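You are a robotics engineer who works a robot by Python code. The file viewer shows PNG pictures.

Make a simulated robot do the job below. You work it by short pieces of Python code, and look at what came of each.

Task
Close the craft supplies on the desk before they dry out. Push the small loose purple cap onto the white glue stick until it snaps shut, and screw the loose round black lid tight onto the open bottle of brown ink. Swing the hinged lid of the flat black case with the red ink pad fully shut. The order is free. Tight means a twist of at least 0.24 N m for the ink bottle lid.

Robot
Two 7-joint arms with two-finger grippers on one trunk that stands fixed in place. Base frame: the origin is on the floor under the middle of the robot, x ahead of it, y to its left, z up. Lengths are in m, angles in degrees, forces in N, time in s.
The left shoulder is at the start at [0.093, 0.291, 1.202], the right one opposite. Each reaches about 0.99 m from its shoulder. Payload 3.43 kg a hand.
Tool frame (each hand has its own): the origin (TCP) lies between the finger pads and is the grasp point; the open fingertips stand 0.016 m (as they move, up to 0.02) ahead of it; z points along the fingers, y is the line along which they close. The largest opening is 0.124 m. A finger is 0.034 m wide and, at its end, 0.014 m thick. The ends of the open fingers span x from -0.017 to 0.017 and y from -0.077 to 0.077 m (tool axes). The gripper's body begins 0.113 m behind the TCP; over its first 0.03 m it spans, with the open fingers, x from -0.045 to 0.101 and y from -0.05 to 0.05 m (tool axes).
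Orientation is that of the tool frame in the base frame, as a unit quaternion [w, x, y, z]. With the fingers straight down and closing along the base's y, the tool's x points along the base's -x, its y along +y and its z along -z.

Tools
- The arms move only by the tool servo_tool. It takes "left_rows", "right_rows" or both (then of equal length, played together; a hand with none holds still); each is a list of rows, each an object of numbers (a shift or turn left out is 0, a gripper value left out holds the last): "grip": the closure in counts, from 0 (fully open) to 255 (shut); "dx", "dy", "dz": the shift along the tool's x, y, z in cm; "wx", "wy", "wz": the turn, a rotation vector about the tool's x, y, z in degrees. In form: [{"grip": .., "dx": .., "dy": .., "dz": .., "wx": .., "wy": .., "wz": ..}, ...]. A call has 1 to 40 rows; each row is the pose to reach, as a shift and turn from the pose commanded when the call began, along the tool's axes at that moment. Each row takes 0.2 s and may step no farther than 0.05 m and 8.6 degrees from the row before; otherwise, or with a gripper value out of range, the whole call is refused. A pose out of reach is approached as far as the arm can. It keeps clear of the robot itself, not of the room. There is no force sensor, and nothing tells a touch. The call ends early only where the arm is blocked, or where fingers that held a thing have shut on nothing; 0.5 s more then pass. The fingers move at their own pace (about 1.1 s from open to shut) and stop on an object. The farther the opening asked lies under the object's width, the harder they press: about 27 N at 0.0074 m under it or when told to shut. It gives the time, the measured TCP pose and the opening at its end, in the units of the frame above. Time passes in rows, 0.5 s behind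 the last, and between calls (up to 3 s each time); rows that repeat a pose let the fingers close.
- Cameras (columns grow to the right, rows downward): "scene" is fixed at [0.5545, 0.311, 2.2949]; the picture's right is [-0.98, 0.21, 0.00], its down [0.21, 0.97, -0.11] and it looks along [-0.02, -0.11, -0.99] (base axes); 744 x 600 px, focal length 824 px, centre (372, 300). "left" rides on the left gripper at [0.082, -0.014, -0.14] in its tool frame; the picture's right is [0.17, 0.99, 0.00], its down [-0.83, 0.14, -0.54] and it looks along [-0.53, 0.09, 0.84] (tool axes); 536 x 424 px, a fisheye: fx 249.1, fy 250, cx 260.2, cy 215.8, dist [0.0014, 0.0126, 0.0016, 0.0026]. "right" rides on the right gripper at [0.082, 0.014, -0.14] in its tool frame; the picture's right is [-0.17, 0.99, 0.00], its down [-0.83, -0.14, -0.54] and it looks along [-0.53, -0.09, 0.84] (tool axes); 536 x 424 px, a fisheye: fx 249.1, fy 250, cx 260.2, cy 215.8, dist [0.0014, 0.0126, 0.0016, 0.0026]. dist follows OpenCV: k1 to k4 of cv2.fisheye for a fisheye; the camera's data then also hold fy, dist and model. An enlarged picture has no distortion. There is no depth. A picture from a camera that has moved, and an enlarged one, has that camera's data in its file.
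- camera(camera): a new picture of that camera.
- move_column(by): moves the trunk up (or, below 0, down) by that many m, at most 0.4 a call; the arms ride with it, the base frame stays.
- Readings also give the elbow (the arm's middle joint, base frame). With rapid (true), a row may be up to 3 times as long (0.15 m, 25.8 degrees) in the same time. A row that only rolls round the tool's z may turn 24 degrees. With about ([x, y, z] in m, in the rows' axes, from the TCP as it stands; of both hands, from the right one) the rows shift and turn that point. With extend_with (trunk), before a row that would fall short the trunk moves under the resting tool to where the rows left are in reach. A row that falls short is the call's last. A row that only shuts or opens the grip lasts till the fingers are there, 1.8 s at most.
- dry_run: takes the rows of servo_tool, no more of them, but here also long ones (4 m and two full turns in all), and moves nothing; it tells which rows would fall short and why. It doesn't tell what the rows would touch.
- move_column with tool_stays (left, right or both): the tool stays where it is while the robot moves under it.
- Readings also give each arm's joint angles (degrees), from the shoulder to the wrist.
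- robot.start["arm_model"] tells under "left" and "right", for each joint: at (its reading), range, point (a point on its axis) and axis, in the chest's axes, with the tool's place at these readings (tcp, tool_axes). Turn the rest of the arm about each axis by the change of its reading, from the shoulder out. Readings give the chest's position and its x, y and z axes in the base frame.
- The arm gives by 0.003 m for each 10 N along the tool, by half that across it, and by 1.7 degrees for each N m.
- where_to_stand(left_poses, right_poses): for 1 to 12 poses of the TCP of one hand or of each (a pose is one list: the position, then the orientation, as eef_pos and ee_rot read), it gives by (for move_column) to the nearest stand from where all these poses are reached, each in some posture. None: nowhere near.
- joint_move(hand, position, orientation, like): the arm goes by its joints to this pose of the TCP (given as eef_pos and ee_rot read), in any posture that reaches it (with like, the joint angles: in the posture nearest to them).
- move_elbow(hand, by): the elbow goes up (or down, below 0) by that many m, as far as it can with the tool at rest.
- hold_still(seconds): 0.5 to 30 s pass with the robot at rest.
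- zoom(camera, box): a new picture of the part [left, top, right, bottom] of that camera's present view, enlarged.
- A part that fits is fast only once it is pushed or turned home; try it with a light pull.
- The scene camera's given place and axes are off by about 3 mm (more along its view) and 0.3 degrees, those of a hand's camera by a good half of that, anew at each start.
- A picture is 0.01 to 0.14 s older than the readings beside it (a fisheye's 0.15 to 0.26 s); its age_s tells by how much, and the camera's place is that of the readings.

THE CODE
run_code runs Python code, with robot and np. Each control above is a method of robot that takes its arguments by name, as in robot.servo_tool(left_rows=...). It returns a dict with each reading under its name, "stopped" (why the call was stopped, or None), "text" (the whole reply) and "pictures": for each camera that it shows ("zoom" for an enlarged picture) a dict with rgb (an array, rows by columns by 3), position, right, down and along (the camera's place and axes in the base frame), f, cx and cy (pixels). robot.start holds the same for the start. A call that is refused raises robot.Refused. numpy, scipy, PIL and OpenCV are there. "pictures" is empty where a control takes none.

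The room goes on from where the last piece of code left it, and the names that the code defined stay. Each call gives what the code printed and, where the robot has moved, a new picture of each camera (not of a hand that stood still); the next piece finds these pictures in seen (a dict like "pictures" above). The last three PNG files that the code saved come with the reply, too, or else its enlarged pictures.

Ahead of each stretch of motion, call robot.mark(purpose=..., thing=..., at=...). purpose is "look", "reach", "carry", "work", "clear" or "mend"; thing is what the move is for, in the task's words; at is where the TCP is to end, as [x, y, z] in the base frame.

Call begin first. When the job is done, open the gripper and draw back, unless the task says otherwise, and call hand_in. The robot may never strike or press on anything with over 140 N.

Request:
begin()

```text
The code runs in /workdir/runs/start0.
clock: 0.0
left_eef_pos: [0.6127, 0.2912, 0.9232]
left_ee_rot: [0.0, 0.0, 1.0, 0.0]
left_width: 0.1238
left_joint angles: [136.6, 35.4, -103.9, 92.0, -83.6, 10.8, 145.9]
left_elbow: [0.4161, 0.4879, 1.2704]
right_eef_pos: [0.6085, -0.5379, 1.0373]
right_ee_rot: [0.0, -0.001, 1.0, 0.0]
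right_width: 0.1239
right_joint angles: [-7.9, 141.4, 21.9, 80.8, -63.9, 40.6, 119.1]
right_elbow: [0.3152, -0.5219, 1.4149]
trunk travel left (down, up): [-0.355, 0.236]
chest position: [0.0764, 0.0005, 1.2123]
chest axes: [[0.8374, 0.0, -0.5466], [0.0, 1.0, 0.0], [0.5466, 0.0, 0.8374]]
at 0 s; pictures: scene, right, left
```

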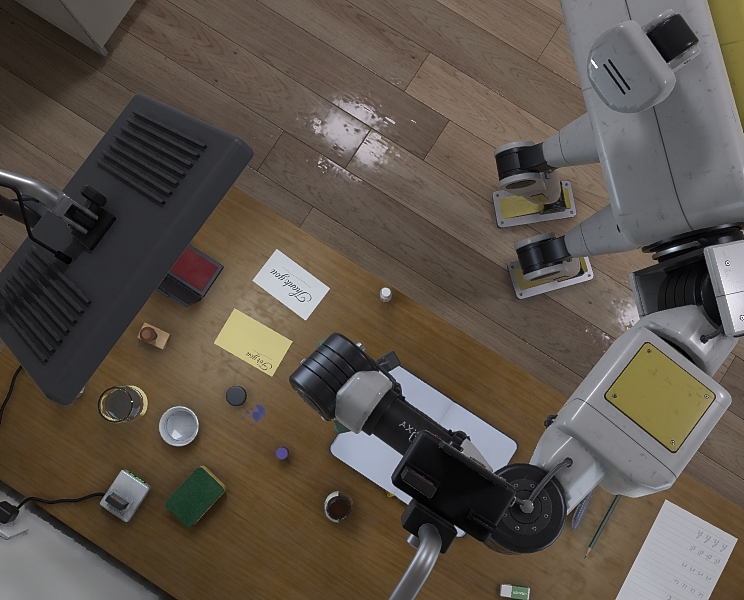

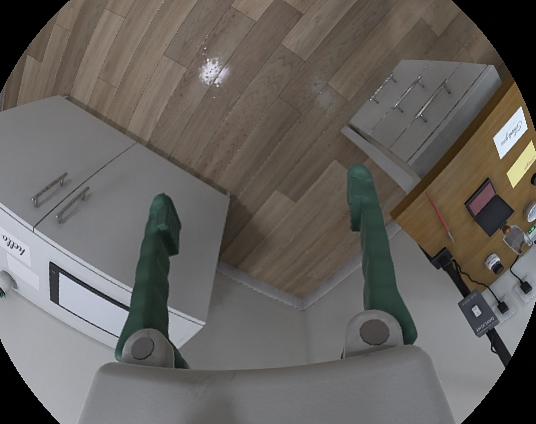

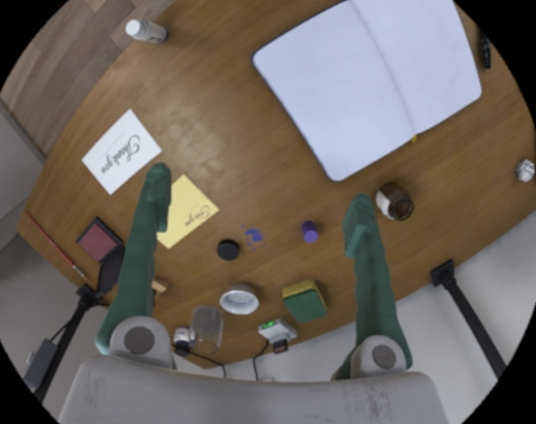

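```python
import numpy as np, json
from PIL import Image
s=robot.start
print(s.keys())
for k,v in s.items():
    if k not in('pictures','text'): print(k,v)
for k,p in s['pictures'].items():
    print(k,{a:(b if a!='rgb' else b.shape) for a,b in p.items()})
z=robot.zoom(camera='scene',box=[130,220,280,340])
print({a:(b if a!='rgb' else b.shape) for a,b in z['pictures']['zoom'].items()})
z=robot.zoom(camera='scene',box=[210,370,380,530])
z=robot.zoom(camera='scene',box=[340,250,440,340])
```

```text
dict_keys(['stopped', 'text', 'clock', 'left_eef_pos', 'left_ee_rot', 'left_width', 'left_joint angles', 'left_elbow', 'right_eef_pos', 'right_ee_rot', 'right_width', 'right_joint angles', 'right_elbow', 'trunk travel left (down, up)', 'chest position', 'chest axes', 'pictures', 'arm_model'])
stopped None
clock 0.0
left_eef_pos [0.6127, 0.2912, 0.9232]
left_ee_rot [0.0, 0.0, 1.0, 0.0]
left_width 0.1238
left_joint angles [136.6, 35.4, -103.9, 92.0, -83.6, 10.8, 145.9]
left_elbow [0.4161, 0.4879, 1.2704]
right_eef_pos [0.6085, -0.5379, 1.0373]
right_ee_rot [0.0, -0.001, 1.0, 0.0]
right_width 0.1239
right_joint angles [-7.9, 141.4, 21.9, 80.8, -63.9, 40.6, 119.1]
right_elbow [0.3152, -0.5219, 1.4149]
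trunk travel left (down, up) [-0.355, 0.236]
chest position [0.0764, 0.0005, 1.2123]
chest axes [[0.8374, 0.0, -0.5466], [0.0, 1.0, 0.0], [0.5466, 0.0, 0.8374]]
arm_model {'left': {'at': [136.61, 35.38, -103.89, 92.02, -83.65, 10.77, 145.92], 'range': [[-66.0, 170.0], [-23.0, 147.0], [-147.0, 147.0], [2.0, 144.0], [-84.0, 84.0], [-115.0, 115.0], [-172.0, 172.0]], 'point': [[0.02, 0.216, 0.0], [0.02, 0.291, 0.0], [0.0847, 0.3578, 0.0684], [0.2535, 0.4883, 0.2358], [0.4207, 0.2829, 0.3163], [0.4742, 0.2913, 0.257], [0.5042, 0.2913, 0.2109]], 'axis': [[0.0, -1.0, 0.0], [-0.7267, 0.0, 0.6869], [-0.5601, -0.5789, -0.5926], [0.61, 0.1957, -0.7678], [-0.5795, -0.5507, -0.6008], [-0.4697, 0.8281, -0.3061], [-0.5461, -0.0001, 0.8377]], 'slides': [False, False, False, False, False, False, False], 'tcp': [0.608, 0.2914, 0.0518], 'tool_axes': [[-0.8377, -0.0003, -0.5461], [-0.0003, 1.0, -0.0001], [0.5461, 0.0001, -0.8377]]}, 'right': {'at': [-7.91, 141.39, 21.9, 80.8, -63.89, 40.58, 119.15], 'range': [[-66.0, 170.0], [-23.0, 147.0], [-147.0, 147.0], [2.0, 144.0], [-84.0, 84.0], [-115.0, 115.0], [-172.0, 172.0]], 'point': [[0.02, -0.2161, 0.0], [0.02, -0.291, 0.0], [0.0324, -0.363, 0.0893], [0.0919, -0.5217, 0.3011], [0.3533, -0.4913, 0.387], [0.408, -0.537, 0.35], [0.438, -0.537, 0.3039]], 'axis': [[0.0, -1.0, 0.0], [-0.9905, 0.0, 0.1377], [0.1076, -0.624, 0.774], [-0.2897, 0.7251, 0.6248], [-0.0458, -0.6626, 0.7476], [0.7309, 0.4879, 0.4772], [0.5469, -0.0006, -0.8372]], 'slides': [False, False, False, False, False, False, False], 'tcp': [0.542, -0.5371, 0.1449], 'tool_axes': [[-0.8372, -0.0009, -0.5469], [-0.0005, 1.0, -0.001], [0.5469, -0.0006, -0.8372]]}}
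scene {'position': array([0.5545, 0.311 , 2.2949]), 'right': array([-0.9768,  0.2141,  0.    ]), 'down': array([ 0.2128,  0.971 , -0.1092]), 'along': array([-0.0234, -0.1067, -0.994 ]), 'f': 824.2, 'cx': 372.0, 'cy': 300.0, 'age_s': 0.045, 'rgb': (600, 744, 3)}
right {'position': array([ 0.5257, -0.5243,  1.1784]), 'right': array([ 0.1643,  0.9864, -0.0013]), 'down': array([ 0.8314, -0.1377,  0.5383]), 'along': array([ 0.5308, -0.0895, -0.8428]), 'f': 249.1, 'cx': 260.2, 'cy': 215.8, 'fy': 250.0, 'dist': array([0.0014, 0.0126, 0.0016, 0.0026]), 'model': 'fisheye', 'age_s': 0.217, 'rgb': (424, 536, 3)}
left {'position': array([0.5303, 0.2773, 1.0631]), 'right': array([-1.642e-01,  9.864e-01,  5.000e-04]), 'down': array([0.8312, 0.1381, 0.5387]), 'along': array([ 0.5313,  0.089 , -0.8426]), 'f': 249.1, 'cx': 260.2, 'cy': 215.8, 'fy': 250.0, 'dist': array([0.0014, 0.0126, 0.0016, 0.0026]), 'model': 'fisheye', 'age_s': 0.244, 'rgb': (424, 536, 3)}
{'position': array([0.5545, 0.311 , 2.2949]), 'right': array([-0.9768,  0.2141,  0.    ]), 'down': array([ 0.2128,  0.971 , -0.1092]), 'along': array([-0.0234, -0.1067, -0.994 ]), 'f': 4088.2, 'cx': 1200.3, 'cy': 399.2, 'age_s': 0.045, 'rgb': (600, 744, 3)}
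at 0 s; pictures: 002_zoom.png, 003_zoom.png, 004_zoom.png
```

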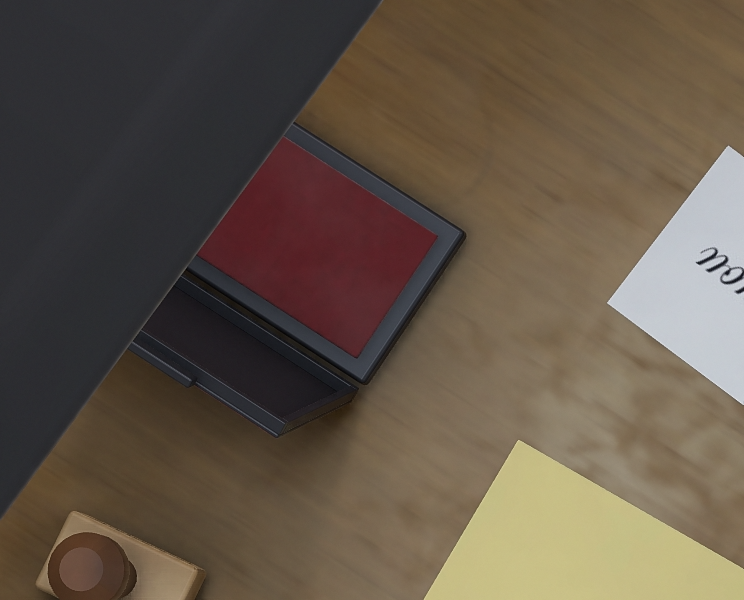

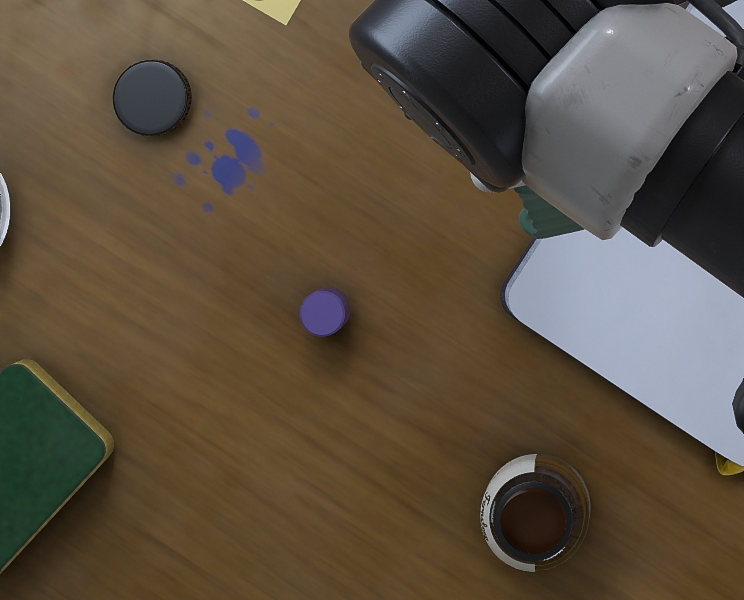

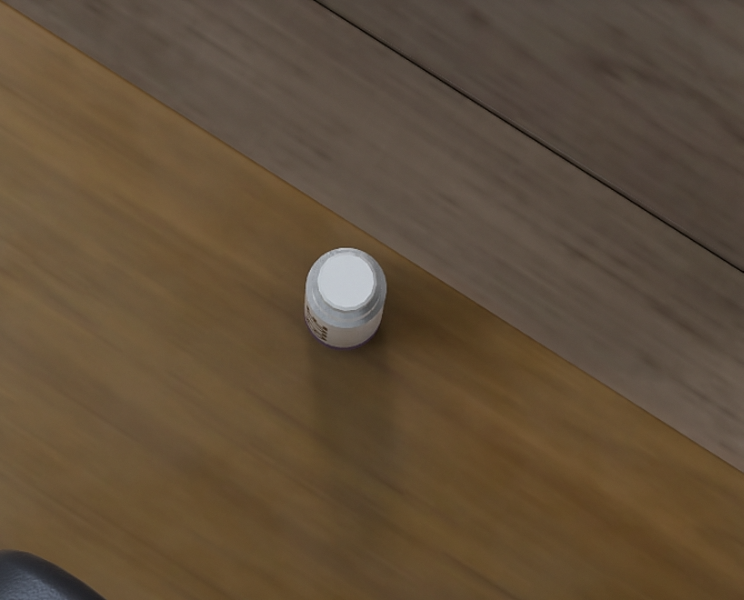

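```python
import cv2
def ray(p,u,v):
    if p.get('model')=='fisheye':
        K=np.array([[p['f'],0,p['cx']],[0,p['fy'],p['cy']],[0,0,1.]])
        xd=(u-p['cx'])/p['f']; yd=(v-p['cy'])/p['fy']
        td=np.hypot(xd,yd); t=td; k=p['dist']
        for i in range(20):
            t=td/(1+k[0]*t**2+k[1]*t**4+k[2]*t**6+k[3]*t**8) if i<1 else t-(t*(1+k[0]*t**2+k[1]*t**4+k[2]*t**6+k[3]*t**8)-td)/(1+3*k[0]*t**2+5*k[1]*t**4+7*k[2]*t**6+9*k[3]*t**8)
        d=np.array([xd/td*np.sin(t),yd/td*np.sin(t),np.cos(t)])
    else:
        d=np.array([(u-p['cx'])/p['f'],(v-p['cy'])/p.get('fy',p['f']),1.])
    r=d[0]*np.array(p['right'])+d[1]*np.array(p['down'])+d[2]*np.array(p['along'])
    return np.array(p['position']),r/np.linalg.norm(r)
def proj(p,X):
    X=np.atleast_2d(X)-np.array(p['position'])
    x=X@np.array(p['right']);y=X@np.array(p['down']);z=X@np.array(p['along'])
    if p.get('model')=='fisheye':
        r=np.hypot(x,y);t=np.arctan2(r,z);k=p['dist']
        td=t*(1+k[0]*t**2+k[1]*t**4+k[2]*t**6+k[3]*t**8)
        return np.stack([p['cx']+p['f']*td*x/r,p['cy']+p['fy']*td*y/r],-1)
    return np.stack([p['cx']+p['f']*x/z,p['cy']+p.get('fy',p['f'])*y/z],-1)
def onz(p,u,v,z):
    o,d=ray(p,u,v); return o+d*(z-o[2])/d[2]
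def tri(*rs):
    A=np.zeros((3,3));b=np.zeros(3)
    for o,d in rs:
        M=np.eye(3)-np.outer(d,d);A+=M;b+=M@o
    X=np.linalg.solve(A,b)
    return X,[float(np.linalg.norm(np.cross(X-o,d))) for o,d in rs]
Z={}
def zoom(name,cam,box):
    Z[name]=robot.zoom(camera=cam,box=[int(b) for b in box])['pictures']['zoom']; return Z[name]
np.set_printoptions(precision=4,suppress=True)
zoom('l_glue','left',[110,0,190,64])
zoom('l_cap','left',[210,195,330,290])
zoom('l_ink','left',[355,170,435,234])
for k in Z: print({a:(b if a!='rgb' else b.shape) for a,b in Z[k].items()})
```

```text
{'position': array([0.5303, 0.2773, 1.0631]), 'right': array([-0.1642,  0.9864,  0.0005]), 'down': array([0.8312, 0.1381, 0.5387]), 'along': array([ 0.5313,  0.089 , -0.8426]), 'f': 818.9, 'cx': 795.0, 'cy': 1120.8, 'age_s': 0.244, 'rgb': (536, 536, 3)}
{'position': array([0.5303, 0.2773, 1.0631]), 'right': array([-0.1642,  0.9864,  0.0005]), 'down': array([0.8312, 0.1381, 0.5387]), 'along': array([ 0.5313,  0.089 , -0.8426]), 'f': 1057.1, 'cx': 222.2, 'cy': 147.2, 'age_s': 0.244, 'rgb': (536, 536, 3)}
{'position': array([0.5303, 0.2773, 1.0631]), 'right': array([-0.1642,  0.9864,  0.0005]), 'down': array([0.8312, 0.1381, 0.5387]), 'along': array([ 0.5313,  0.089 , -0.8426]), 'f': 1187.5, 'cx': -475.6, 'cy': 348.2, 'age_s': 0.244, 'rgb': (536, 536, 3)}
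at 0 s; pictures: 005_zoom.png, 006_zoom.png, 007_zoom.png
```

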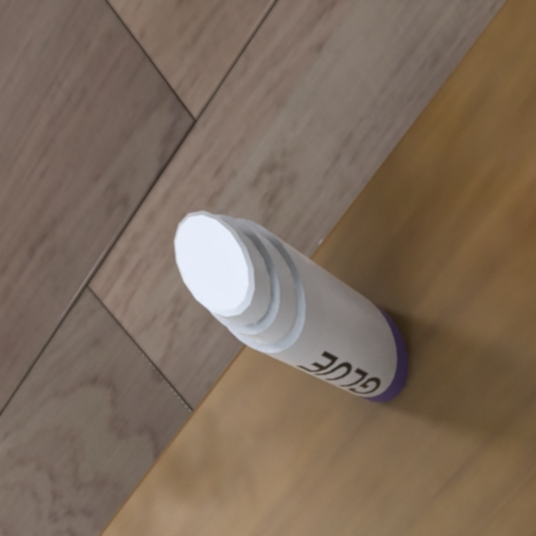

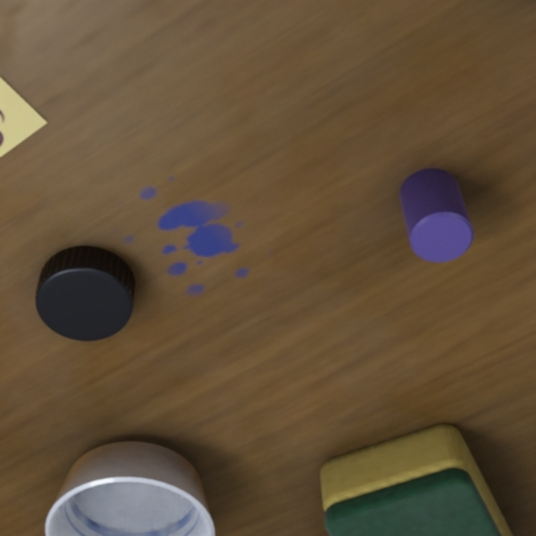

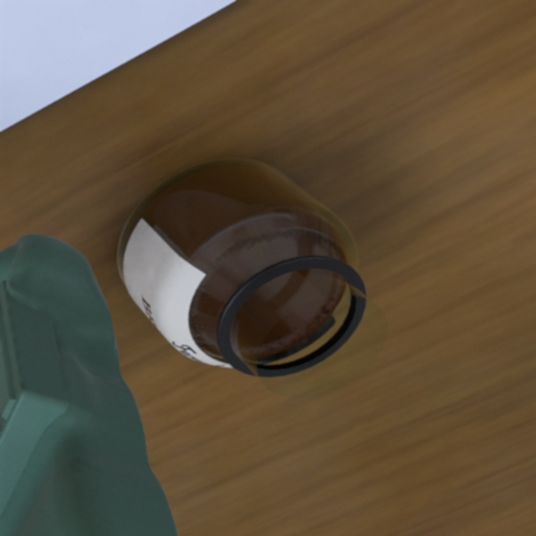

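```python
zoom('s_glue','scene',[355,270,417,320])
zoom('s_cap','scene',[205,375,305,475])
zoom('s_ink','scene',[308,482,370,532])
for k in ['s_glue','s_cap','s_ink']: print({a:(b if a!='rgb' else b.shape) for a,b in Z[k].items()})
```

```text
{'position': array([0.5545, 0.311 , 2.2949]), 'right': array([-0.9768,  0.2141,  0.    ]), 'down': array([ 0.2128,  0.971 , -0.1092]), 'along': array([-0.0234, -0.1067, -0.994 ]), 'f': 9890.9, 'cx': 204.0, 'cy': 360.0, 'age_s': 0.045, 'rgb': (600, 744, 3)}
{'position': array([0.5545, 0.311 , 2.2949]), 'right': array([-0.9768,  0.2141,  0.    ]), 'down': array([ 0.2128,  0.971 , -0.1092]), 'along': array([-0.0234, -0.1067, -0.994 ]), 'f': 4945.5, 'cx': 1074.0, 'cy': -450.0, 'age_s': 0.045, 'rgb': (600, 744, 3)}
{'position': array([0.5545, 0.311 , 2.2949]), 'right': array([-0.9768,  0.2141,  0.    ]), 'down': array([ 0.2128,  0.971 , -0.1092]), 'along': array([-0.0234, -0.1067, -0.994 ]), 'f': 9890.9, 'cx': 768.0, 'cy': -2184.0, 'age_s': 0.045, 'rgb': (600, 744, 3)}
at 0 s; pictures: 008_zoom.png, 009_zoom.png, 010_zoom.png
```

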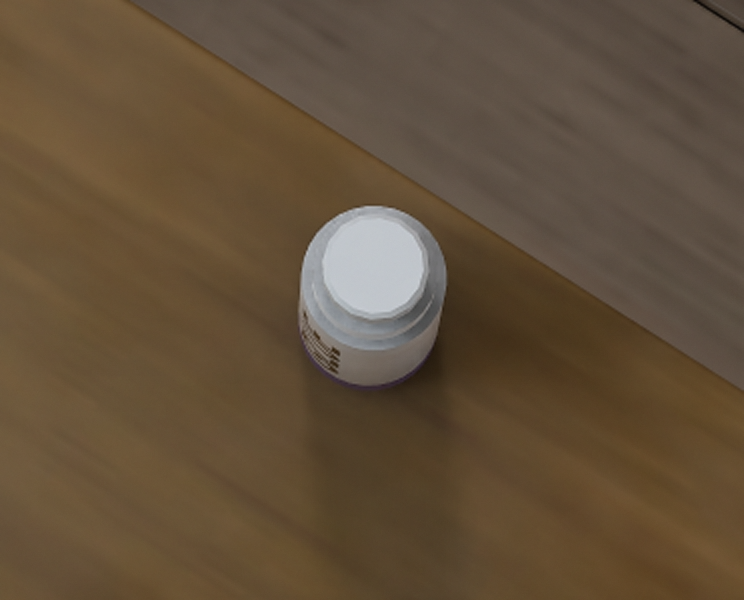

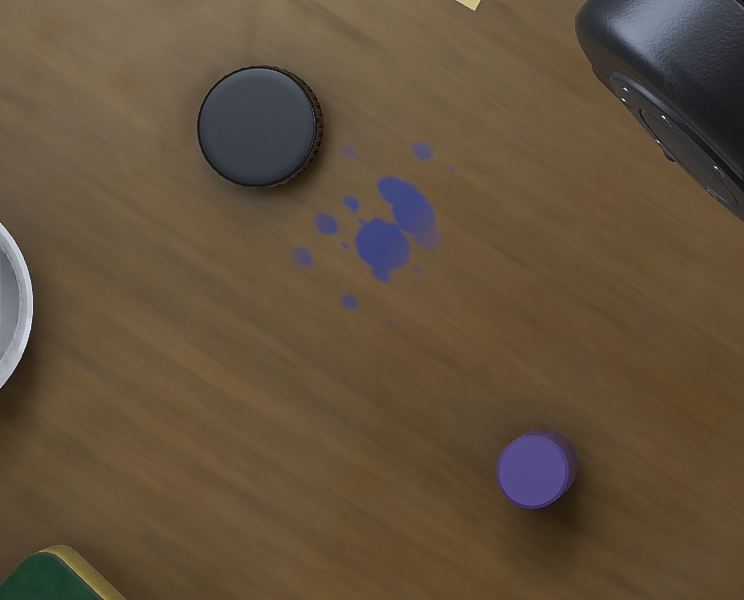

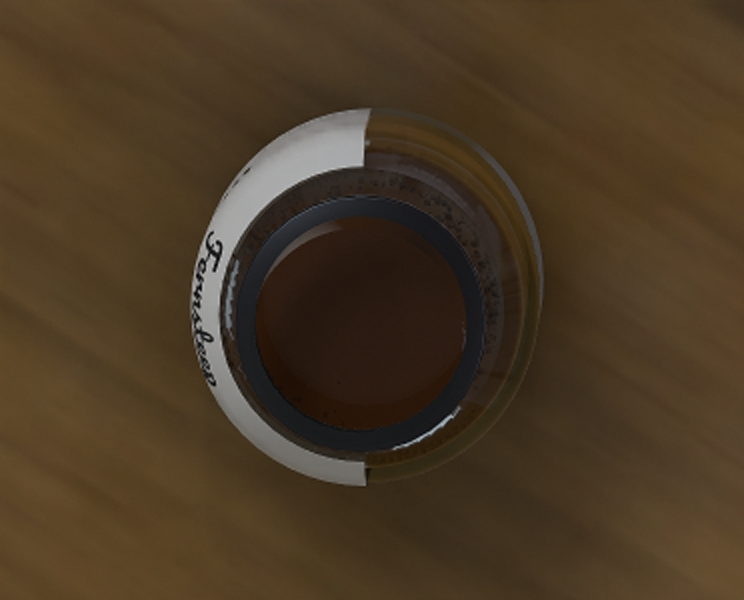

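```python
def T(*a): 
    X,e=tri(*[ray(Z[n] if isinstance(n,str) else n,u,v) for n,u,v in a]); return X,np.round(e,4)
print('glue top',T(('s_glue',375,266),('l_glue',213,263)))
print('cap top',T(('s_cap',533,471),('l_cap',441,237)))
print('lid top',T(('s_cap',257,127),('l_cap',84,303)))
print('spot',T(('s_cap',422,151),('l_cap',148,193)))
print('spot',T(('s_cap',349,301),('l_cap',242,272)))
print('spot',T(('s_cap',326,223),('l_cap',177,269)))
print('spot',T(('s_cap',302,257),('l_cap',196,290)))
print('card',T(('s_cap',474,11),('l_cap',47,122)))
print('ring',T(('s_ink',361,324),('l_ink',292,316)))
S0=robot.start['pictures']['scene'];L0=robot.start['pictures']['left'];R0=robot.start['pictures']['right']
print('white card',T((S0,277,249),(L0,130,109)),T((S0,330,289),(L0,161,151)),T((S0,252,281),(L0,82,160)))
zoom('l_pad','left',[60,205,170,315])
zoom('r_pad','right',[450,165,536,251])
zoom('r_all','right',[380,100,536,400])
```

```text
glue top (array([0.4912, 0.1438, 0.8149]), array([0.0002, 0.0002]))
cap top (array([0.7389, 0.3881, 0.7712]), array([0.001, 0.001]))
lid top (array([0.8036, 0.2682, 0.7542]), array([0.0012, 0.0012]))
spot (array([0.7566, 0.2861, 0.743 ]), array([0.0012, 0.0012]))
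spot (array([0.7877, 0.3267, 0.7434]), array([0.0014, 0.0014]))
spot (array([0.79  , 0.3017, 0.7436]), array([0.0013, 0.0013]))
spot (array([0.7993, 0.3104, 0.7436]), array([0.0014, 0.0014]))
card (array([0.7324, 0.247 , 0.7421]), array([0.0012, 0.0012]))
ring (array([0.6575, 0.5035, 0.7944]), array([0.0011, 0.0011]))
white card (array([ 0.6781, -0.0628,  0.4057]), array([0.0231, 0.0231])) (array([0.6112, 0.1437, 0.7916]), array([0.0369, 0.0369])) (array([0.6975, 0.0475, 0.7659]), array([0.0365, 0.0365]))
at 0 s; pictures: 011_zoom.png, 012_zoom.png, 013_zoom.png
```

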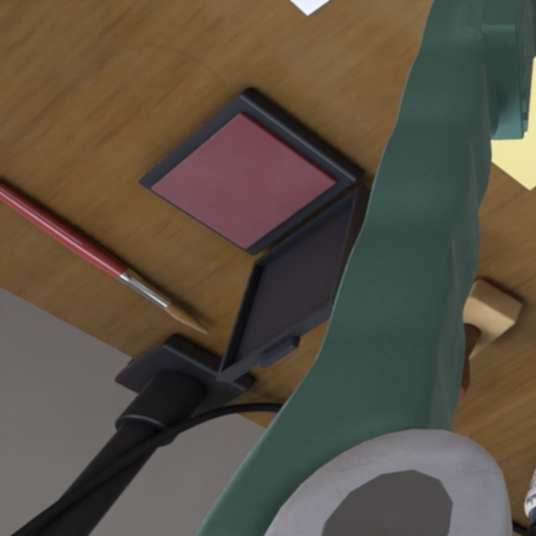

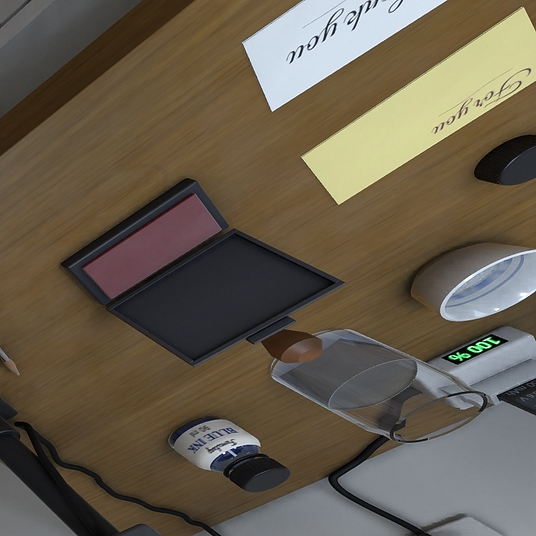

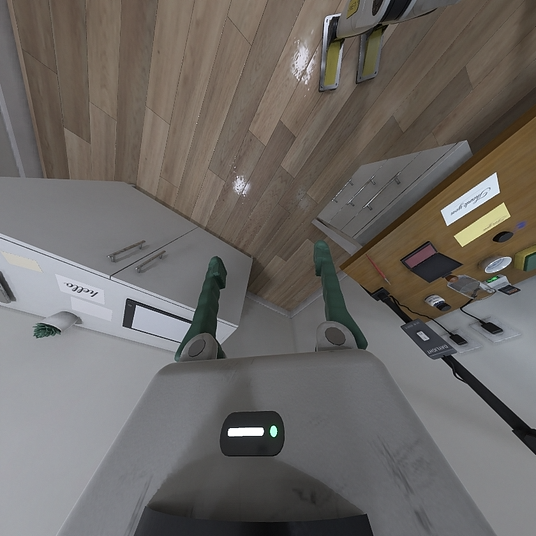

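```python
zoom('l_all','left',[0,100,536,424])
zoom('l_lamp','left',[0,270,130,424])
zoom('l_ph','left',[400,240,536,424])
for k in ['l_all','l_lamp','l_ph','r_all','r_pad','l_pad']: print({a:(b if a!='rgb' else b.shape) for a,b in Z[k].items()})
```

```text
{'position': array([0.5303, 0.2773, 1.0631]), 'right': array([-0.1642,  0.9864,  0.0005]), 'down': array([0.8312, 0.1381, 0.5387]), 'along': array([ 0.5313,  0.089 , -0.8426]), 'f': 124.9, 'cx': 267.8, 'cy': 267.8, 'age_s': 0.244, 'rgb': (536, 536, 3)}
{'position': array([0.5303, 0.2773, 1.0631]), 'right': array([-0.1642,  0.9864,  0.0005]), 'down': array([0.8312, 0.1381, 0.5387]), 'along': array([ 0.5313,  0.089 , -0.8426]), 'f': 281.8, 'cx': 604.2, 'cy': -68.5, 'age_s': 0.244, 'rgb': (536, 536, 3)}
{'position': array([0.5303, 0.2773, 1.0631]), 'right': array([-0.1642,  0.9864,  0.0005]), 'down': array([0.8312, 0.1381, 0.5387]), 'along': array([ 0.5313,  0.089 , -0.8426]), 'f': 263.3, 'cx': -28.8, 'cy': -28.8, 'age_s': 0.244, 'rgb': (536, 536, 3)}
{'position': array([ 0.5257, -0.5243,  1.1784]), 'right': array([ 0.1643,  0.9864, -0.0013]), 'down': array([ 0.8314, -0.1377,  0.5383]), 'along': array([ 0.5308, -0.0895, -0.8428]), 'f': 124.9, 'cx': 267.8, 'cy': 267.8, 'age_s': 0.217, 'rgb': (536, 536, 3)}
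{'position': array([ 0.5257, -0.5243,  1.1784]), 'right': array([ 0.1643,  0.9864, -0.0013]), 'down': array([ 0.8314, -0.1377,  0.5383]), 'along': array([ 0.5308, -0.0895, -0.8428]), 'f': 556.9, 'cx': -527.1, 'cy': 298.5, 'age_s': 0.217, 'rgb': (536, 536, 3)}
{'position': array([0.5303, 0.2773, 1.0631]), 'right': array([-0.1642,  0.9864,  0.0005]), 'down': array([0.8312, 0.1381, 0.5387]), 'along': array([ 0.5313,  0.089 , -0.8426]), 'f': 743.4, 'cx': 817.5, 'cy': 86.5, 'age_s': 0.244, 'rgb': (536, 536, 3)}
at 0 s; pictures: 014_zoom.png, 015_zoom.png, 016_zoom.png
```

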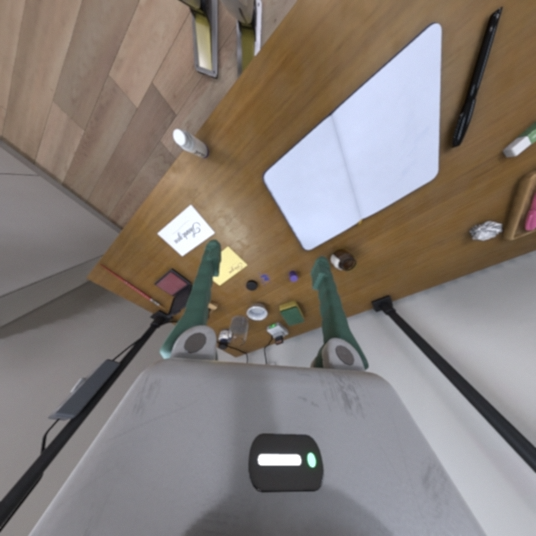

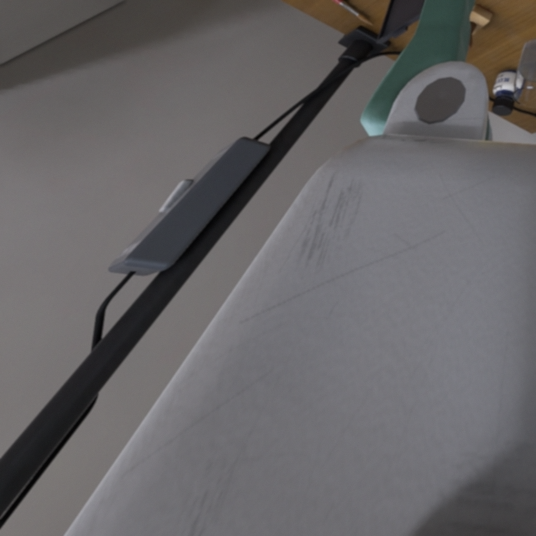

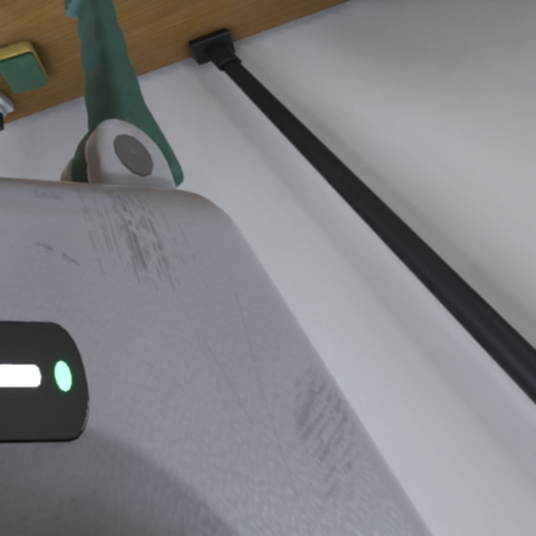

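```python
zoom('s_lamp','scene',[0,80,400,420])
zoom('s_ph','scene',[280,320,620,600])
zoom('s_pad','scene',[130,220,280,340])
```

```text
at 0 s; pictures: 017_zoom.png, 018_zoom.png, 019_zoom.png
```

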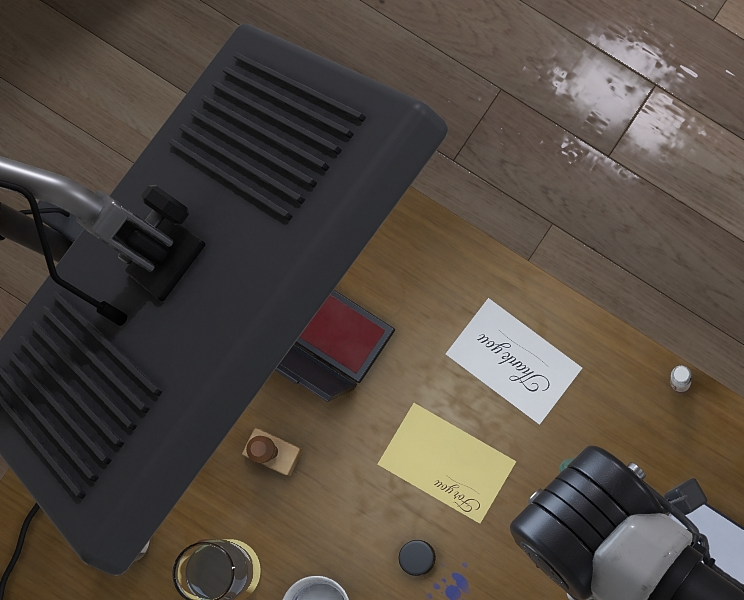

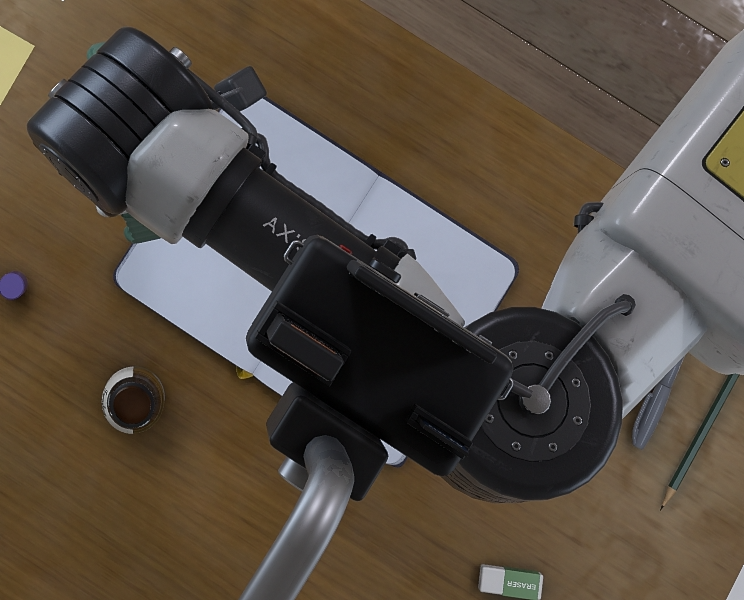

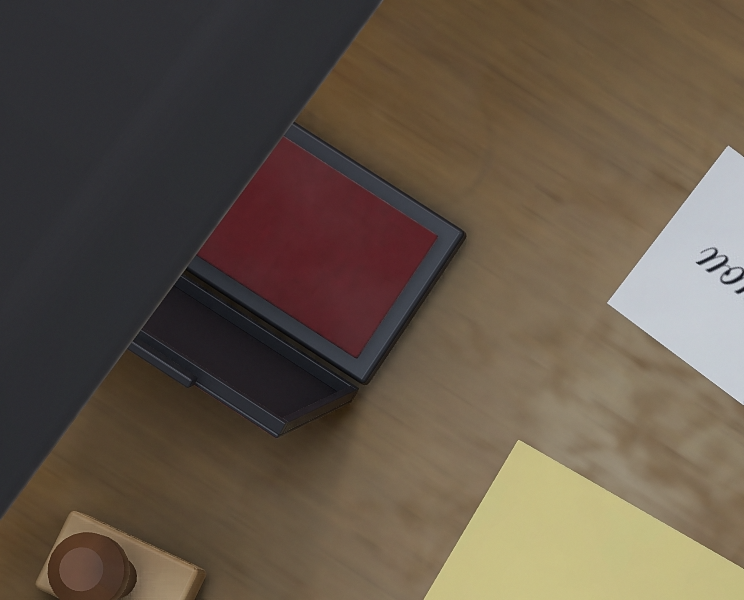

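```python
zd=0.743
pb_l=onz(Z['l_pad'],175,385,zd+0.01); pb_c=onz(Z['l_ph'],216,50,zd+0.01)
print('lamp pole',pb_l,'cam pole',pb_c)
for z in [0.75,1.0,1.2,1.3,1.4,1.5,1.6,1.7,1.8]:
    print(z,proj(S0,[pb_l[0],pb_l[1],z]),proj(S0,[pb_c[0],pb_c[1],z]), 'lamp head',onz(S0,90,220,z),'cam',onz(S0,455,485,z))
print('pad corner near (red)',T(('s_pad',437,237),('l_pad',242,113),('r_pad',196,194)))
print('pad corner hinge(red)',T(('s_pad',357,357),('l_pad',335,183),('r_pad',222,228)))
print('pad far front(red)',T(('l_pad',151,189),('r_pad',81,268)))
print('pad far hinge(red)',T(('l_pad',244,249),('r_pad',109,298)))
print('case corner near',T(('s_pad',464,235),('l_pad',246,91),('r_pad',192,180)))
print('case far front',T(('l_pad',139,182),('r_pad',60,263)))
print('lid top near',T(('s_pad',277,436),('r_pad',344,282)))
print('lid top far',T(('l_pad',218,378),('r_pad',193,366)))
print('lid hinge near',T(('s_pad',358,387),('l_pad',360,187),('r_pad',235,229)))
print('lid hinge far',T(('l_pad',256,260),('r_pad',106,306)))
print('stamp knob',T(('s_pad',81,569),('r_pad',303,351)))
for n,uv in dict(glass=(122,403),cup=(179,426),sponge=(196,497),charger=(125,495),nb1=(331,448),nb2=(400,367),nb3=(518,444),nb4=(460,538),edge1=(235,186),edge2=(560,402),wall1=(0,482),wall2=(175,598),eraser=(515,592)).items():
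    print(n,onz(S0,*uv,zd))
```

```text
lamp pole [ 1.0285 -0.073   0.753 ] cam pole [0.816  0.7543 0.753 ]
0.75 [[ 84.9318 245.5995]] [[282.7263 664.1177]] lamp head [ 1.0103 -0.1198  0.75  ] cam [0.4423 0.5125 0.75  ]
1.0 [[ 30.7665 218.2505]] [[264.7443 719.2219]] lamp head [ 0.9366 -0.0501  1.    ] cam [0.4604 0.4799 1.    ]
1.2 [[-29.899  187.6192]] [[244.1411 782.3586]] lamp head [0.8776 0.0057 1.2   ] cam [0.4749 0.4538 1.2   ]
1.3 [[-69.11   167.8208]] [[230.5558 823.9896]] lamp head [0.848  0.0336 1.3   ] cam [0.4822 0.4407 1.3   ]
1.4 [[-116.7994  143.7415]] [[213.7403 875.5192]] lamp head [0.8185 0.0615 1.4   ] cam [0.4895 0.4277 1.4   ]
1.5 [[-176.0502  113.8246]] [[192.3873 940.9539]] lamp head [0.789  0.0894 1.5   ] cam [0.4967 0.4147 1.5   ]
1.6 [[-251.647    75.6543]] [[ 164.3734 1026.8   ]] lamp head [0.7595 0.1172 1.6   ] cam [0.504  0.4016 1.6   ]
1.7 [[-351.436    25.2689]] [[ 126.0061 1144.3732]] lamp head [0.73   0.1451 1.7   ] cam [0.5113 0.3886 1.7   ]
1.8 [[-489.2423  -44.3122]] [[  70.2449 1315.2486]] lamp head [0.7005 0.173  1.8   ] cam [0.5185 0.3755 1.8   ]
pad corner near (red) (array([0.7899, 0.0234, 0.7524]), array([0.0013, 0.0011, 0.0007]))
pad corner hinge(red) (array([0.8284, 0.0621, 0.7524]), array([0.0013, 0.0017, 0.0008]))
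pad far front(red) (array([ 0.8513, -0.0373,  0.7512]), array([0.0005, 0.0005]))
pad far hinge(red) (array([0.8902, 0.0016, 0.7509]), array([0.001, 0.001]))
case corner near (array([0.7808, 0.0233, 0.7454]), array([0.0012, 0.001 , 0.0005]))
case far front (array([ 0.8509, -0.048 ,  0.7443]), array([0.0028, 0.0028]))
lid top near (array([0.8501, 0.0935, 0.8136]), array([0.0009, 0.0009]))
lid top far (array([0.9192, 0.021 , 0.8149]), array([0.0001, 0.0001]))
lid hinge near (array([0.8307, 0.0737, 0.7516]), array([0.0018, 0.0017, 0.0001]))
lid hinge far (array([0.9006, 0.0048, 0.7492]), array([0.0009, 0.0009]))
stamp knob (array([0.9318, 0.1245, 0.8018]), array([0.0009, 0.0009]))
glass [1.0157 0.2335 0.743 ]
cup [0.9197 0.2981 0.743 ]
sponge [0.9136 0.4322 0.743 ]
charger [1.041  0.4006 0.743 ]
nb1 [0.6516 0.3983 0.743 ]
nb2 [0.4937 0.2793 0.743 ]
nb3 [0.3105 0.4655 0.743 ]
nb4 [0.4543 0.6084 0.743 ]
edge1 [ 0.7281 -0.1275  0.743 ]
edge2 [0.2158 0.407  0.743 ]
wall1 [1.2625 0.3279 0.743 ]
wall2 [0.9855 0.6011 0.743 ]
eraser [0.3779 0.7234 0.743 ]
at 0 s; pictures: none, as the robot has not moved
```

```python
from scipy.spatial.transform import Rotation as Rot, Slerp
def q2R(q): return Rot.from_quat([q[1],q[2],q[3],q[0]]).as_matrix()
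def R2q(R):
    q=Rot.from_matrix(R).as_quat(); return [float(q[3]),float(q[0]),float(q[1]),float(q[2])]
def Rz(a): return Rot.from_euler('z',a,degrees=True).as_matrix()
def Ry(a): return Rot.from_euler('y',a,degrees=True).as_matrix()
def Rx(a): return Rot.from_euler('x',a,degrees=True).as_matrix()
RD=np.array([[-1,0,0],[0,1,0],[0,0,-1.]])
def down(yaw): return Rz(yaw)@RD
def side(az,tilt):  # fingers toward azimuth az, tilted down by tilt, camera up
    a=np.radians(az);t=np.radians(tilt)
    z=np.array([np.cos(a)*np.cos(t),np.sin(a)*np.cos(t),-np.sin(t)])
    x=np.array([np.cos(a)*np.sin(t),np.sin(a)*np.sin(t),np.cos(t)])
    return np.stack([x,np.cross(z,x),z],1)
def P(p,R): return [float(a) for a in p]+R2q(R)
def wts(l=None,r=None):
    k={}
    if l:k['left_poses']=l
    if r:k['right_poses']=r
    try: return robot.where_to_stand(**k)['text']
    except robot.Refused as e: return 'REF '+str(e)
print('lid',wts(l=[P([0.8036,0.2682,0.762],down(0))]))
print('cap',wts(l=[P([0.7389,0.3881,0.77],down(0))]))
print('glue',wts(l=[P([0.4912,0.1438,0.82],down(0))]))
print('ink',wts(l=[P([0.6575,0.5035,0.81],down(0))]))
for az in (40,55,70):
  for t in (20,25,35):
    print('hold',az,t,wts(r=[P([0.652,0.497,0.768],side(az,t))]))
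for t in (90,70,50):
    print('pad',t,wts(r=[P([0.9,0.075,0.81],side(25,t))]),wts(l=[P([0.9,0.075,0.81],side(-15,t))]))
```

```text
lid by: -0.3
cap by: -0.2
glue by: 0.1
ink by: -0.1
hold 40 20 by: None
hold 40 25 by: None
hold 40 35 by: None
hold 55 20 by: None
hold 55 25 by: None
hold 55 35 by: None
hold 70 20 by: None
hold 70 25 by: None
hold 70 35 by: None
pad 90 by: None by: None
pad 70 by: None by: -0.3
pad 50 by: -0.3 by: -0.3
at 0 s; pictures: scene
```

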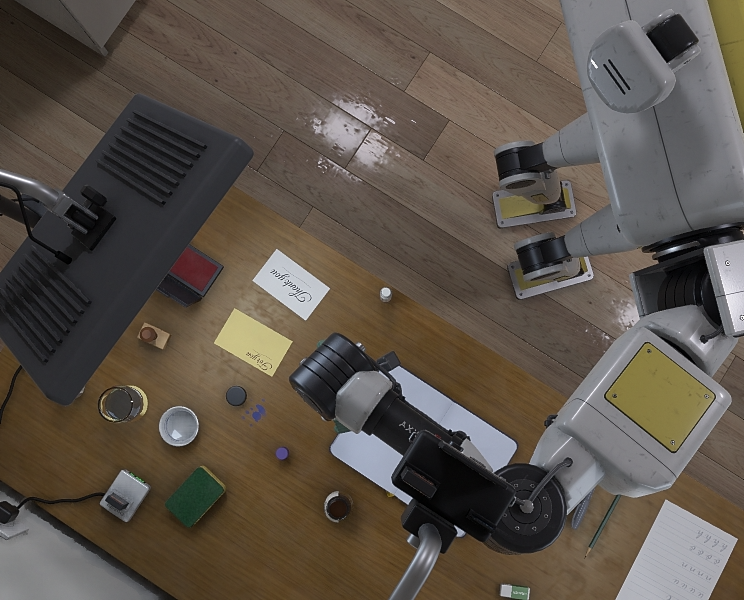

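```python
AM=robot.start['arm_model']
def rodr(a,t):
    a=np.array(a)/np.linalg.norm(a);K=np.array([[0,-a[2],a[1]],[a[2],0,-a[0]],[-a[1],a[0],0]])
    return np.eye(3)+np.sin(t)*K+(1-np.cos(t))*K@K
def fk(h,q,chest):
    m=AM[h];cp,cR=chest
    R=cR.copy();t=cp.copy();pts=[];axs=[]
    for i in range(7):
        p=np.array(m['point'][i]);a=np.array(m['axis'][i])
        pts.append(R@p+t);axs.append(R@a)
        Ri=rodr(a,np.radians(q[i]-m['at'][i]))
        t=R@(p-Ri@p)+t;R=R@Ri
    return R@np.array(m['tcp'])+t,R@np.array(m['tool_axes']).T,np.array(pts),np.array(axs)
def chest_of(r): return np.array(r['chest position']),np.array(r['chest axes']).T
C0=chest_of(robot.start)
for h in('left','right'):
    p,R,pts,axs=fk(h,robot.start[h+'_joint angles'],C0);print(p,R,pts,sep='\n')
p,R,pts,axs=fk('left',np.zeros(7),(np.zeros(3),np.eye(3)));print(p,R,pts,axs,sep='\n')
p,R,pts,axs=fk('right',np.zeros(7),(np.zeros(3),np.eye(3)));print(p,R,pts,axs,sep='\n')
print(wts(l=[P([0.8036,0.2682,0.762],down(0)),P([0.7389,0.3881,0.77],down(0)),P([0.4912,0.1438,0.82],down(0)),P([0.6575,0.5035,0.81],down(0))]))
for x,y in [(0.6,0.2),(0.62,0.27),(0.66,0.33),(0.6,0.4),(0.62,0.44),(0.55,0.18),(0.4912,0.1438)]:
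    print(x,y,[wts(r=[P([x,y,0.768],side(az,25))]) for az in (35,50,65,80)])
```

```text
[0.6139 0.2919 0.9232]
[[-1.     -0.0005 -0.0007]
 [-0.0005  1.     -0.0009]
 [ 0.0007 -0.0009 -1.    ]]
[[0.0931 0.2165 1.2014]
 [0.0931 0.2915 1.2014]
 [0.1847 0.3583 1.2233]
 [0.4175 0.4889 1.2711]
 [0.6017 0.2836 1.2471]
 [0.6141 0.292  1.1682]
 [0.614  0.2919 1.1132]]
[ 0.6094 -0.5365  1.0375]
[[-1.     -0.0018  0.0002]
 [-0.0018  1.     -0.0005]
 [-0.0002 -0.0005 -1.    ]]
[[ 0.0931 -0.2156  1.2014]
 [ 0.0931 -0.2905  1.2014]
 [ 0.1523 -0.3625  1.2694]
 [ 0.3179 -0.5211  1.4143]
 [ 0.5838 -0.4907  1.3434]
 [ 0.6094 -0.5364  1.2825]
 [ 0.6093 -0.5364  1.2275]]
[ 0.02    0.2909 -0.9849]
[[-1.     -0.     -0.0001]
 [-0.      1.     -0.0002]
 [ 0.0001 -0.0002 -1.    ]]
[[ 0.02    0.216   0.    ]
 [ 0.02    0.291   0.    ]
 [ 0.02    0.291  -0.1154]
 [ 0.0521  0.2909 -0.3847]
 [ 0.0199  0.2909 -0.6597]
 [ 0.0199  0.2909 -0.74  ]
 [ 0.02    0.2909 -0.795 ]]
[[ 0.     -1.      0.    ]
 [ 1.      0.      0.    ]
 [-0.0001  0.0001  1.    ]
 [ 0.     -1.      0.0002]
 [ 1.      0.      0.    ]
 [ 0.0001 -1.      0.0002]
 [ 0.0001  0.0002  1.    ]]
[ 0.02  -0.291 -0.985]
[[-1.      0.     -0.    ]
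 [ 0.0001  1.     -0.0001]
 [ 0.     -0.0001 -1.    ]]
[[ 0.02   -0.2161  0.    ]
 [ 0.02   -0.291   0.    ]
 [ 0.02   -0.291  -0.1154]
 [ 0.0521 -0.291  -0.3847]
 [ 0.0199 -0.291  -0.6597]
 [ 0.0198 -0.2911 -0.74  ]
 [ 0.0199 -0.291  -0.795 ]]
[[ 0.     -1.      0.    ]
 [-1.      0.      0.0001]
 [-0.0001 -0.     -1.    ]
 [ 0.     -1.      0.0001]
 [-1.      0.0001  0.0001]
 [-0.     -1.      0.0002]
 [-0.     -0.0001 -1.    ]]
by: None
0.6 0.2 ['by: 0.0', 'by: 0.0', 'by: -0.1', 'by: -0.1']
0.62 0.27 ['by: -0.1', 'by: -0.1', 'by: -0.1', 'by: -0.2']
0.66 0.33 ['by: -0.2', 'by: -0.1', 'by: -0.1', 'by: -0.2']
0.6 0.4 ['by: None', 'by: -0.1', 'by: -0.1', 'by: None']
0.62 0.44 ['by: None', 'by: None', 'by: None', 'by: None']
0.55 0.18 ['by: 0.0', 'by: 0.0', 'by: 0.0', 'by: 0.0']
0.4912 0.1438 ['by: 0.0', 'by: 0.0', 'by: 0.0', 'by: 0.0']
at 0 s; pictures: scene
```

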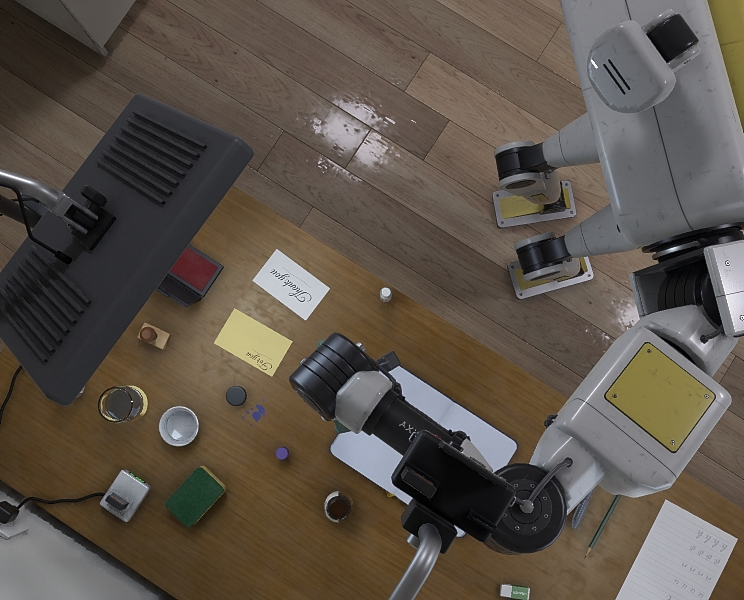

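```python
import time
t0=time.time()
for z in (1.2,1.1,1.0,0.9):
    print(z,[(x,wts(l=[P([x,0.291,z],side(0,0))])[4:]) for x in (1.02,1.04,1.06,1.08,1.1,1.12,1.14,1.17,1.2)],time.time()-t0)
```

```text
1.2 [(1.02, '-0.1'), (1.04, '-0.1'), (1.06, '-0.2'), (1.08, 'None'), (1.1, 'None'), (1.12, 'None'), (1.14, 'None'), (1.17, 'None'), (1.2, 'None')] 1.158341407775879
1.1 [(1.02, '-0.2'), (1.04, '-0.2'), (1.06, '-0.2'), (1.08, '-0.2'), (1.1, 'None'), (1.12, 'None'), (1.14, 'None'), (1.17, 'None'), (1.2, 'None')] 2.192074775695801
1.0 [(1.02, '-0.3'), (1.04, '-0.3'), (1.06, '-0.3'), (1.08, '-0.3'), (1.1, '-0.3'), (1.12, 'None'), (1.14, 'None'), (1.17, 'None'), (1.2, 'None')] 3.2372727394104004
0.9 [(1.02, '-0.3'), (1.04, '-0.3'), (1.06, '-0.3'), (1.08, '-0.3'), (1.1, '-0.3'), (1.12, '-0.3'), (1.14, 'None'), (1.17, 'None'), (1.2, 'None')] 4.414105653762817
at 0 s; pictures: scene
```

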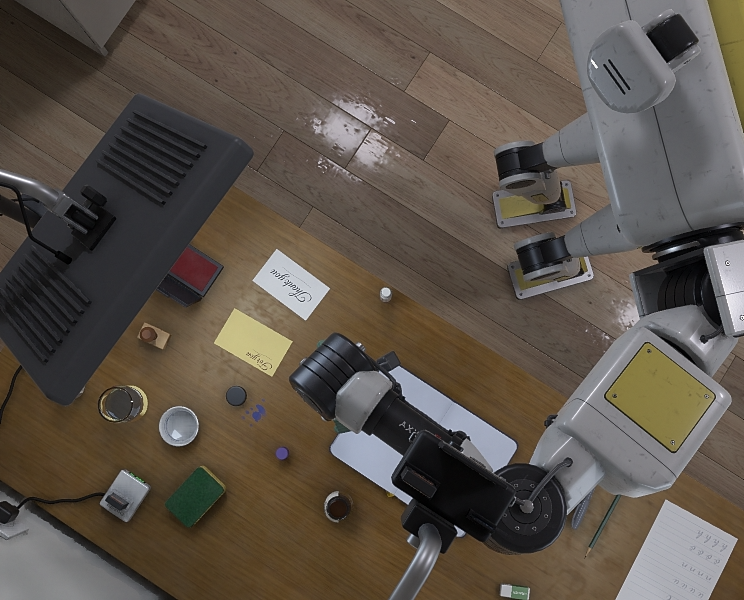

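```python
from scipy.optimize import least_squares
def lim(h): return np.array(AM[h]['range'])
def ik(h,p,R,chest,q0,w=1e-4,mg=0.5):
    L=lim(h);q0=np.clip(q0,L[:,0]+mg+1e-3,L[:,1]-mg-1e-3)
    def f(q):
        a,B,_,_=fk(h,q,chest)
        return np.r_[a-p,0.3*Rot.from_matrix(B@R.T).as_rotvec(),w*np.radians(q-q0)]
    def J(q):
        a,B,pts,axs=fk(h,q,chest)
        return np.vstack([np.cross(axs,a-pts).T,0.3*axs.T,w*np.eye(7)])*np.pi/180
    s=least_squares(f,q0,J,bounds=(L[:,0]+mg,L[:,1]-mg),max_nfev=80)
    return s.x,np.linalg.norm(s.fun[:6])
def mkchest(x,z,pit):
    R=Ry(pit);return np.array([x,0,z])-R@np.array([0.02,0,0]),R
rng=np.random.default_rng(0)
def sols(h,p,R,chest,n=25):
    L=lim(h);out=[];best=9
    for i in range(n):
        q,e=ik(h,np.array(p),R,chest,rng.uniform(L[:,0],L[:,1]));best=min(best,e)
        if e<5e-4: out.append(np.r_[q,fk(h,q,chest)[2][3]*100])
    out.sort(key=lambda q:q[2]);return (np.round(out).astype(int) if out else best)
CH={0:C0,-0.1:mkchest(0.11,1.10,44),-0.2:mkchest(0.125,1.0,54),-0.3:mkchest(0.14,0.9,64)}
for by,c in CH.items():
    for n,p in dict(lid=[0.8036,0.2682,0.762],ink=[0.6575,0.5035,0.82],glue=[0.4912,0.1438,0.83]).items():
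        s=sols('left',p,down(0),c,14);print(by,n);print(s if np.isscalar(s) else s[::max(1,len(s)//4)])
```

```text
0 lid
[[107   0  -5   3 -20 -75  21  47  29 112]
 [103  -5   3  10  23 -79 -20  47  26 110]]
0 ink
[[ 139   40 -139   70  -56   24  122   40   52  126]
 [ 119   45  -92   60  -83    0  105   39   54  118]
 [ -45  138   51   68  -64   19  117   39   53  124]
 [ 132   -1  122   68   63   20 -159   48   31  125]]
0 glue
0.019449938797446623
-0.1 lid
[[ 106   -2  -13   42   38 -107  -29   46   27   95]
 [ 105   -1  -10   46   27 -108  -20   46   28   94]
 [ 104   -1   -8   47   23 -108  -16   46   28   94]]
-0.1 ink
[[ 150   48 -112   72  -83   13  113   38   56  117]
 [ 150   48 -112   72  -83   13  113   38   56  117]
 [ 150   48 -112   72  -83   13  113   38   56  117]
 [  -9  146   17   82  -43   36  134   39   50  127]
 [ -13  141   30   79  -57   31  126   38   52  124]
 [ -16  139   37   78  -63   28  123   38   53  123]
 [ -30  132   68   72  -83   13  113   38   56  117]]
-0.1 glue
[[ 169   17 -126  122  -52   17 -170   43   38  130]]
-0.2 lid
[[ 155   -3 -146   19  -81   57  111   51   25  105]
 [ 161    2 -144   35  -70   53  124   50   28  109]
 [ 139   -7  -21    9   82 -110  -72   51   23  100]
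 [ 141    4   13    5  -81 -103   76   51   33  101]
 [ 140    4   15    6  -81 -105   76   51   33  101]
 [ 156   -2  146   21   80   55 -109   51   30  105]]
-0.2 ink
[[  11  146   20   83  -56   42  127   37   50  122]
 [   5  139   37   79  -73   34  119   37   53  118]
 [ 169   -6  108   76   81   28 -158   48   28  116]]
-0.2 glue
0.048669479878608445
-0.3 lid
0.01852427163627916
-0.3 ink
[[ 27 146  27  76 -76  46 114  36  49 114]]
-0.3 glue
0.04120395266026685
at 0 s; pictures: none, as the robot has not moved
```

```python
CMD={h:(np.array(robot.start[h+'_eef_pos']),q2R(robot.start[h+'_ee_rot'])) for h in('left','right')}
LAST=robot.start
def torows(h,poses,grips=None):
    p0,R0_=CMD[h];rows=[]
    for i,(p,R) in enumerate(poses):
        d=R0_.T@(np.array(p)-p0)*100;w=Rot.from_matrix(R0_.T@R).as_rotvec(degrees=True)
        r=dict(dx=float(d[0]),dy=float(d[1]),dz=float(d[2]),wx=float(w[0]),wy=float(w[1]),wz=float(w[2]))
        if grips is not None and grips[i] is not None: r['grip']=float(grips[i])
        rows.append(r)
    return rows
def dry(h,poses):
    try: return robot.dry_run(**{h+'_rows':torows(h,poses)})['text']
    except robot.Refused as e: return 'REF '+str(e)
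for yaw in (0,-40,20):
    print(yaw,dry('left',[([0.70,0.28,0.88],down(yaw/2)),([0.76,0.27,0.85],down(yaw)),([0.8036,0.2682,0.80],down(yaw)),([0.8036,0.2682,0.762],down(yaw))]))
r=robot.dry_run(left_rows=torows('left',[([0.6575,0.5035,0.85],down(0)),([0.6575,0.5035,0.815],down(0))]));print(r)
```

```text
0 left hand would fall short: row 3, 4 (row 3: joint 3 at its end (1 is at the shoulder); short by 0.031 m and 0.0 degrees; another posture of the arm reaches the last pose; with extend_with the robot looks for a place from which the rows are in reach)
-40 left hand would fall short: row 3, 4 (row 3: joint 3 at its end (1 is at the shoulder); short by 0.034 m and 0.0 degrees; another posture of the arm reaches the last pose; with extend_with the robot looks for a place from which the rows are in reach)
20 left hand would fall short: row 3, 4 (row 3: joint 3 at its end (1 is at the shoulder); short by 0.031 m and 0.0 degrees; another posture of the arm reaches the last pose; with extend_with the robot looks for a place from which the rows are in reach)
{'stopped': None, 'text': 'every row is in reach', 'every row is in reach': '', 'pictures': {}}
at 0 s; pictures: scene
```

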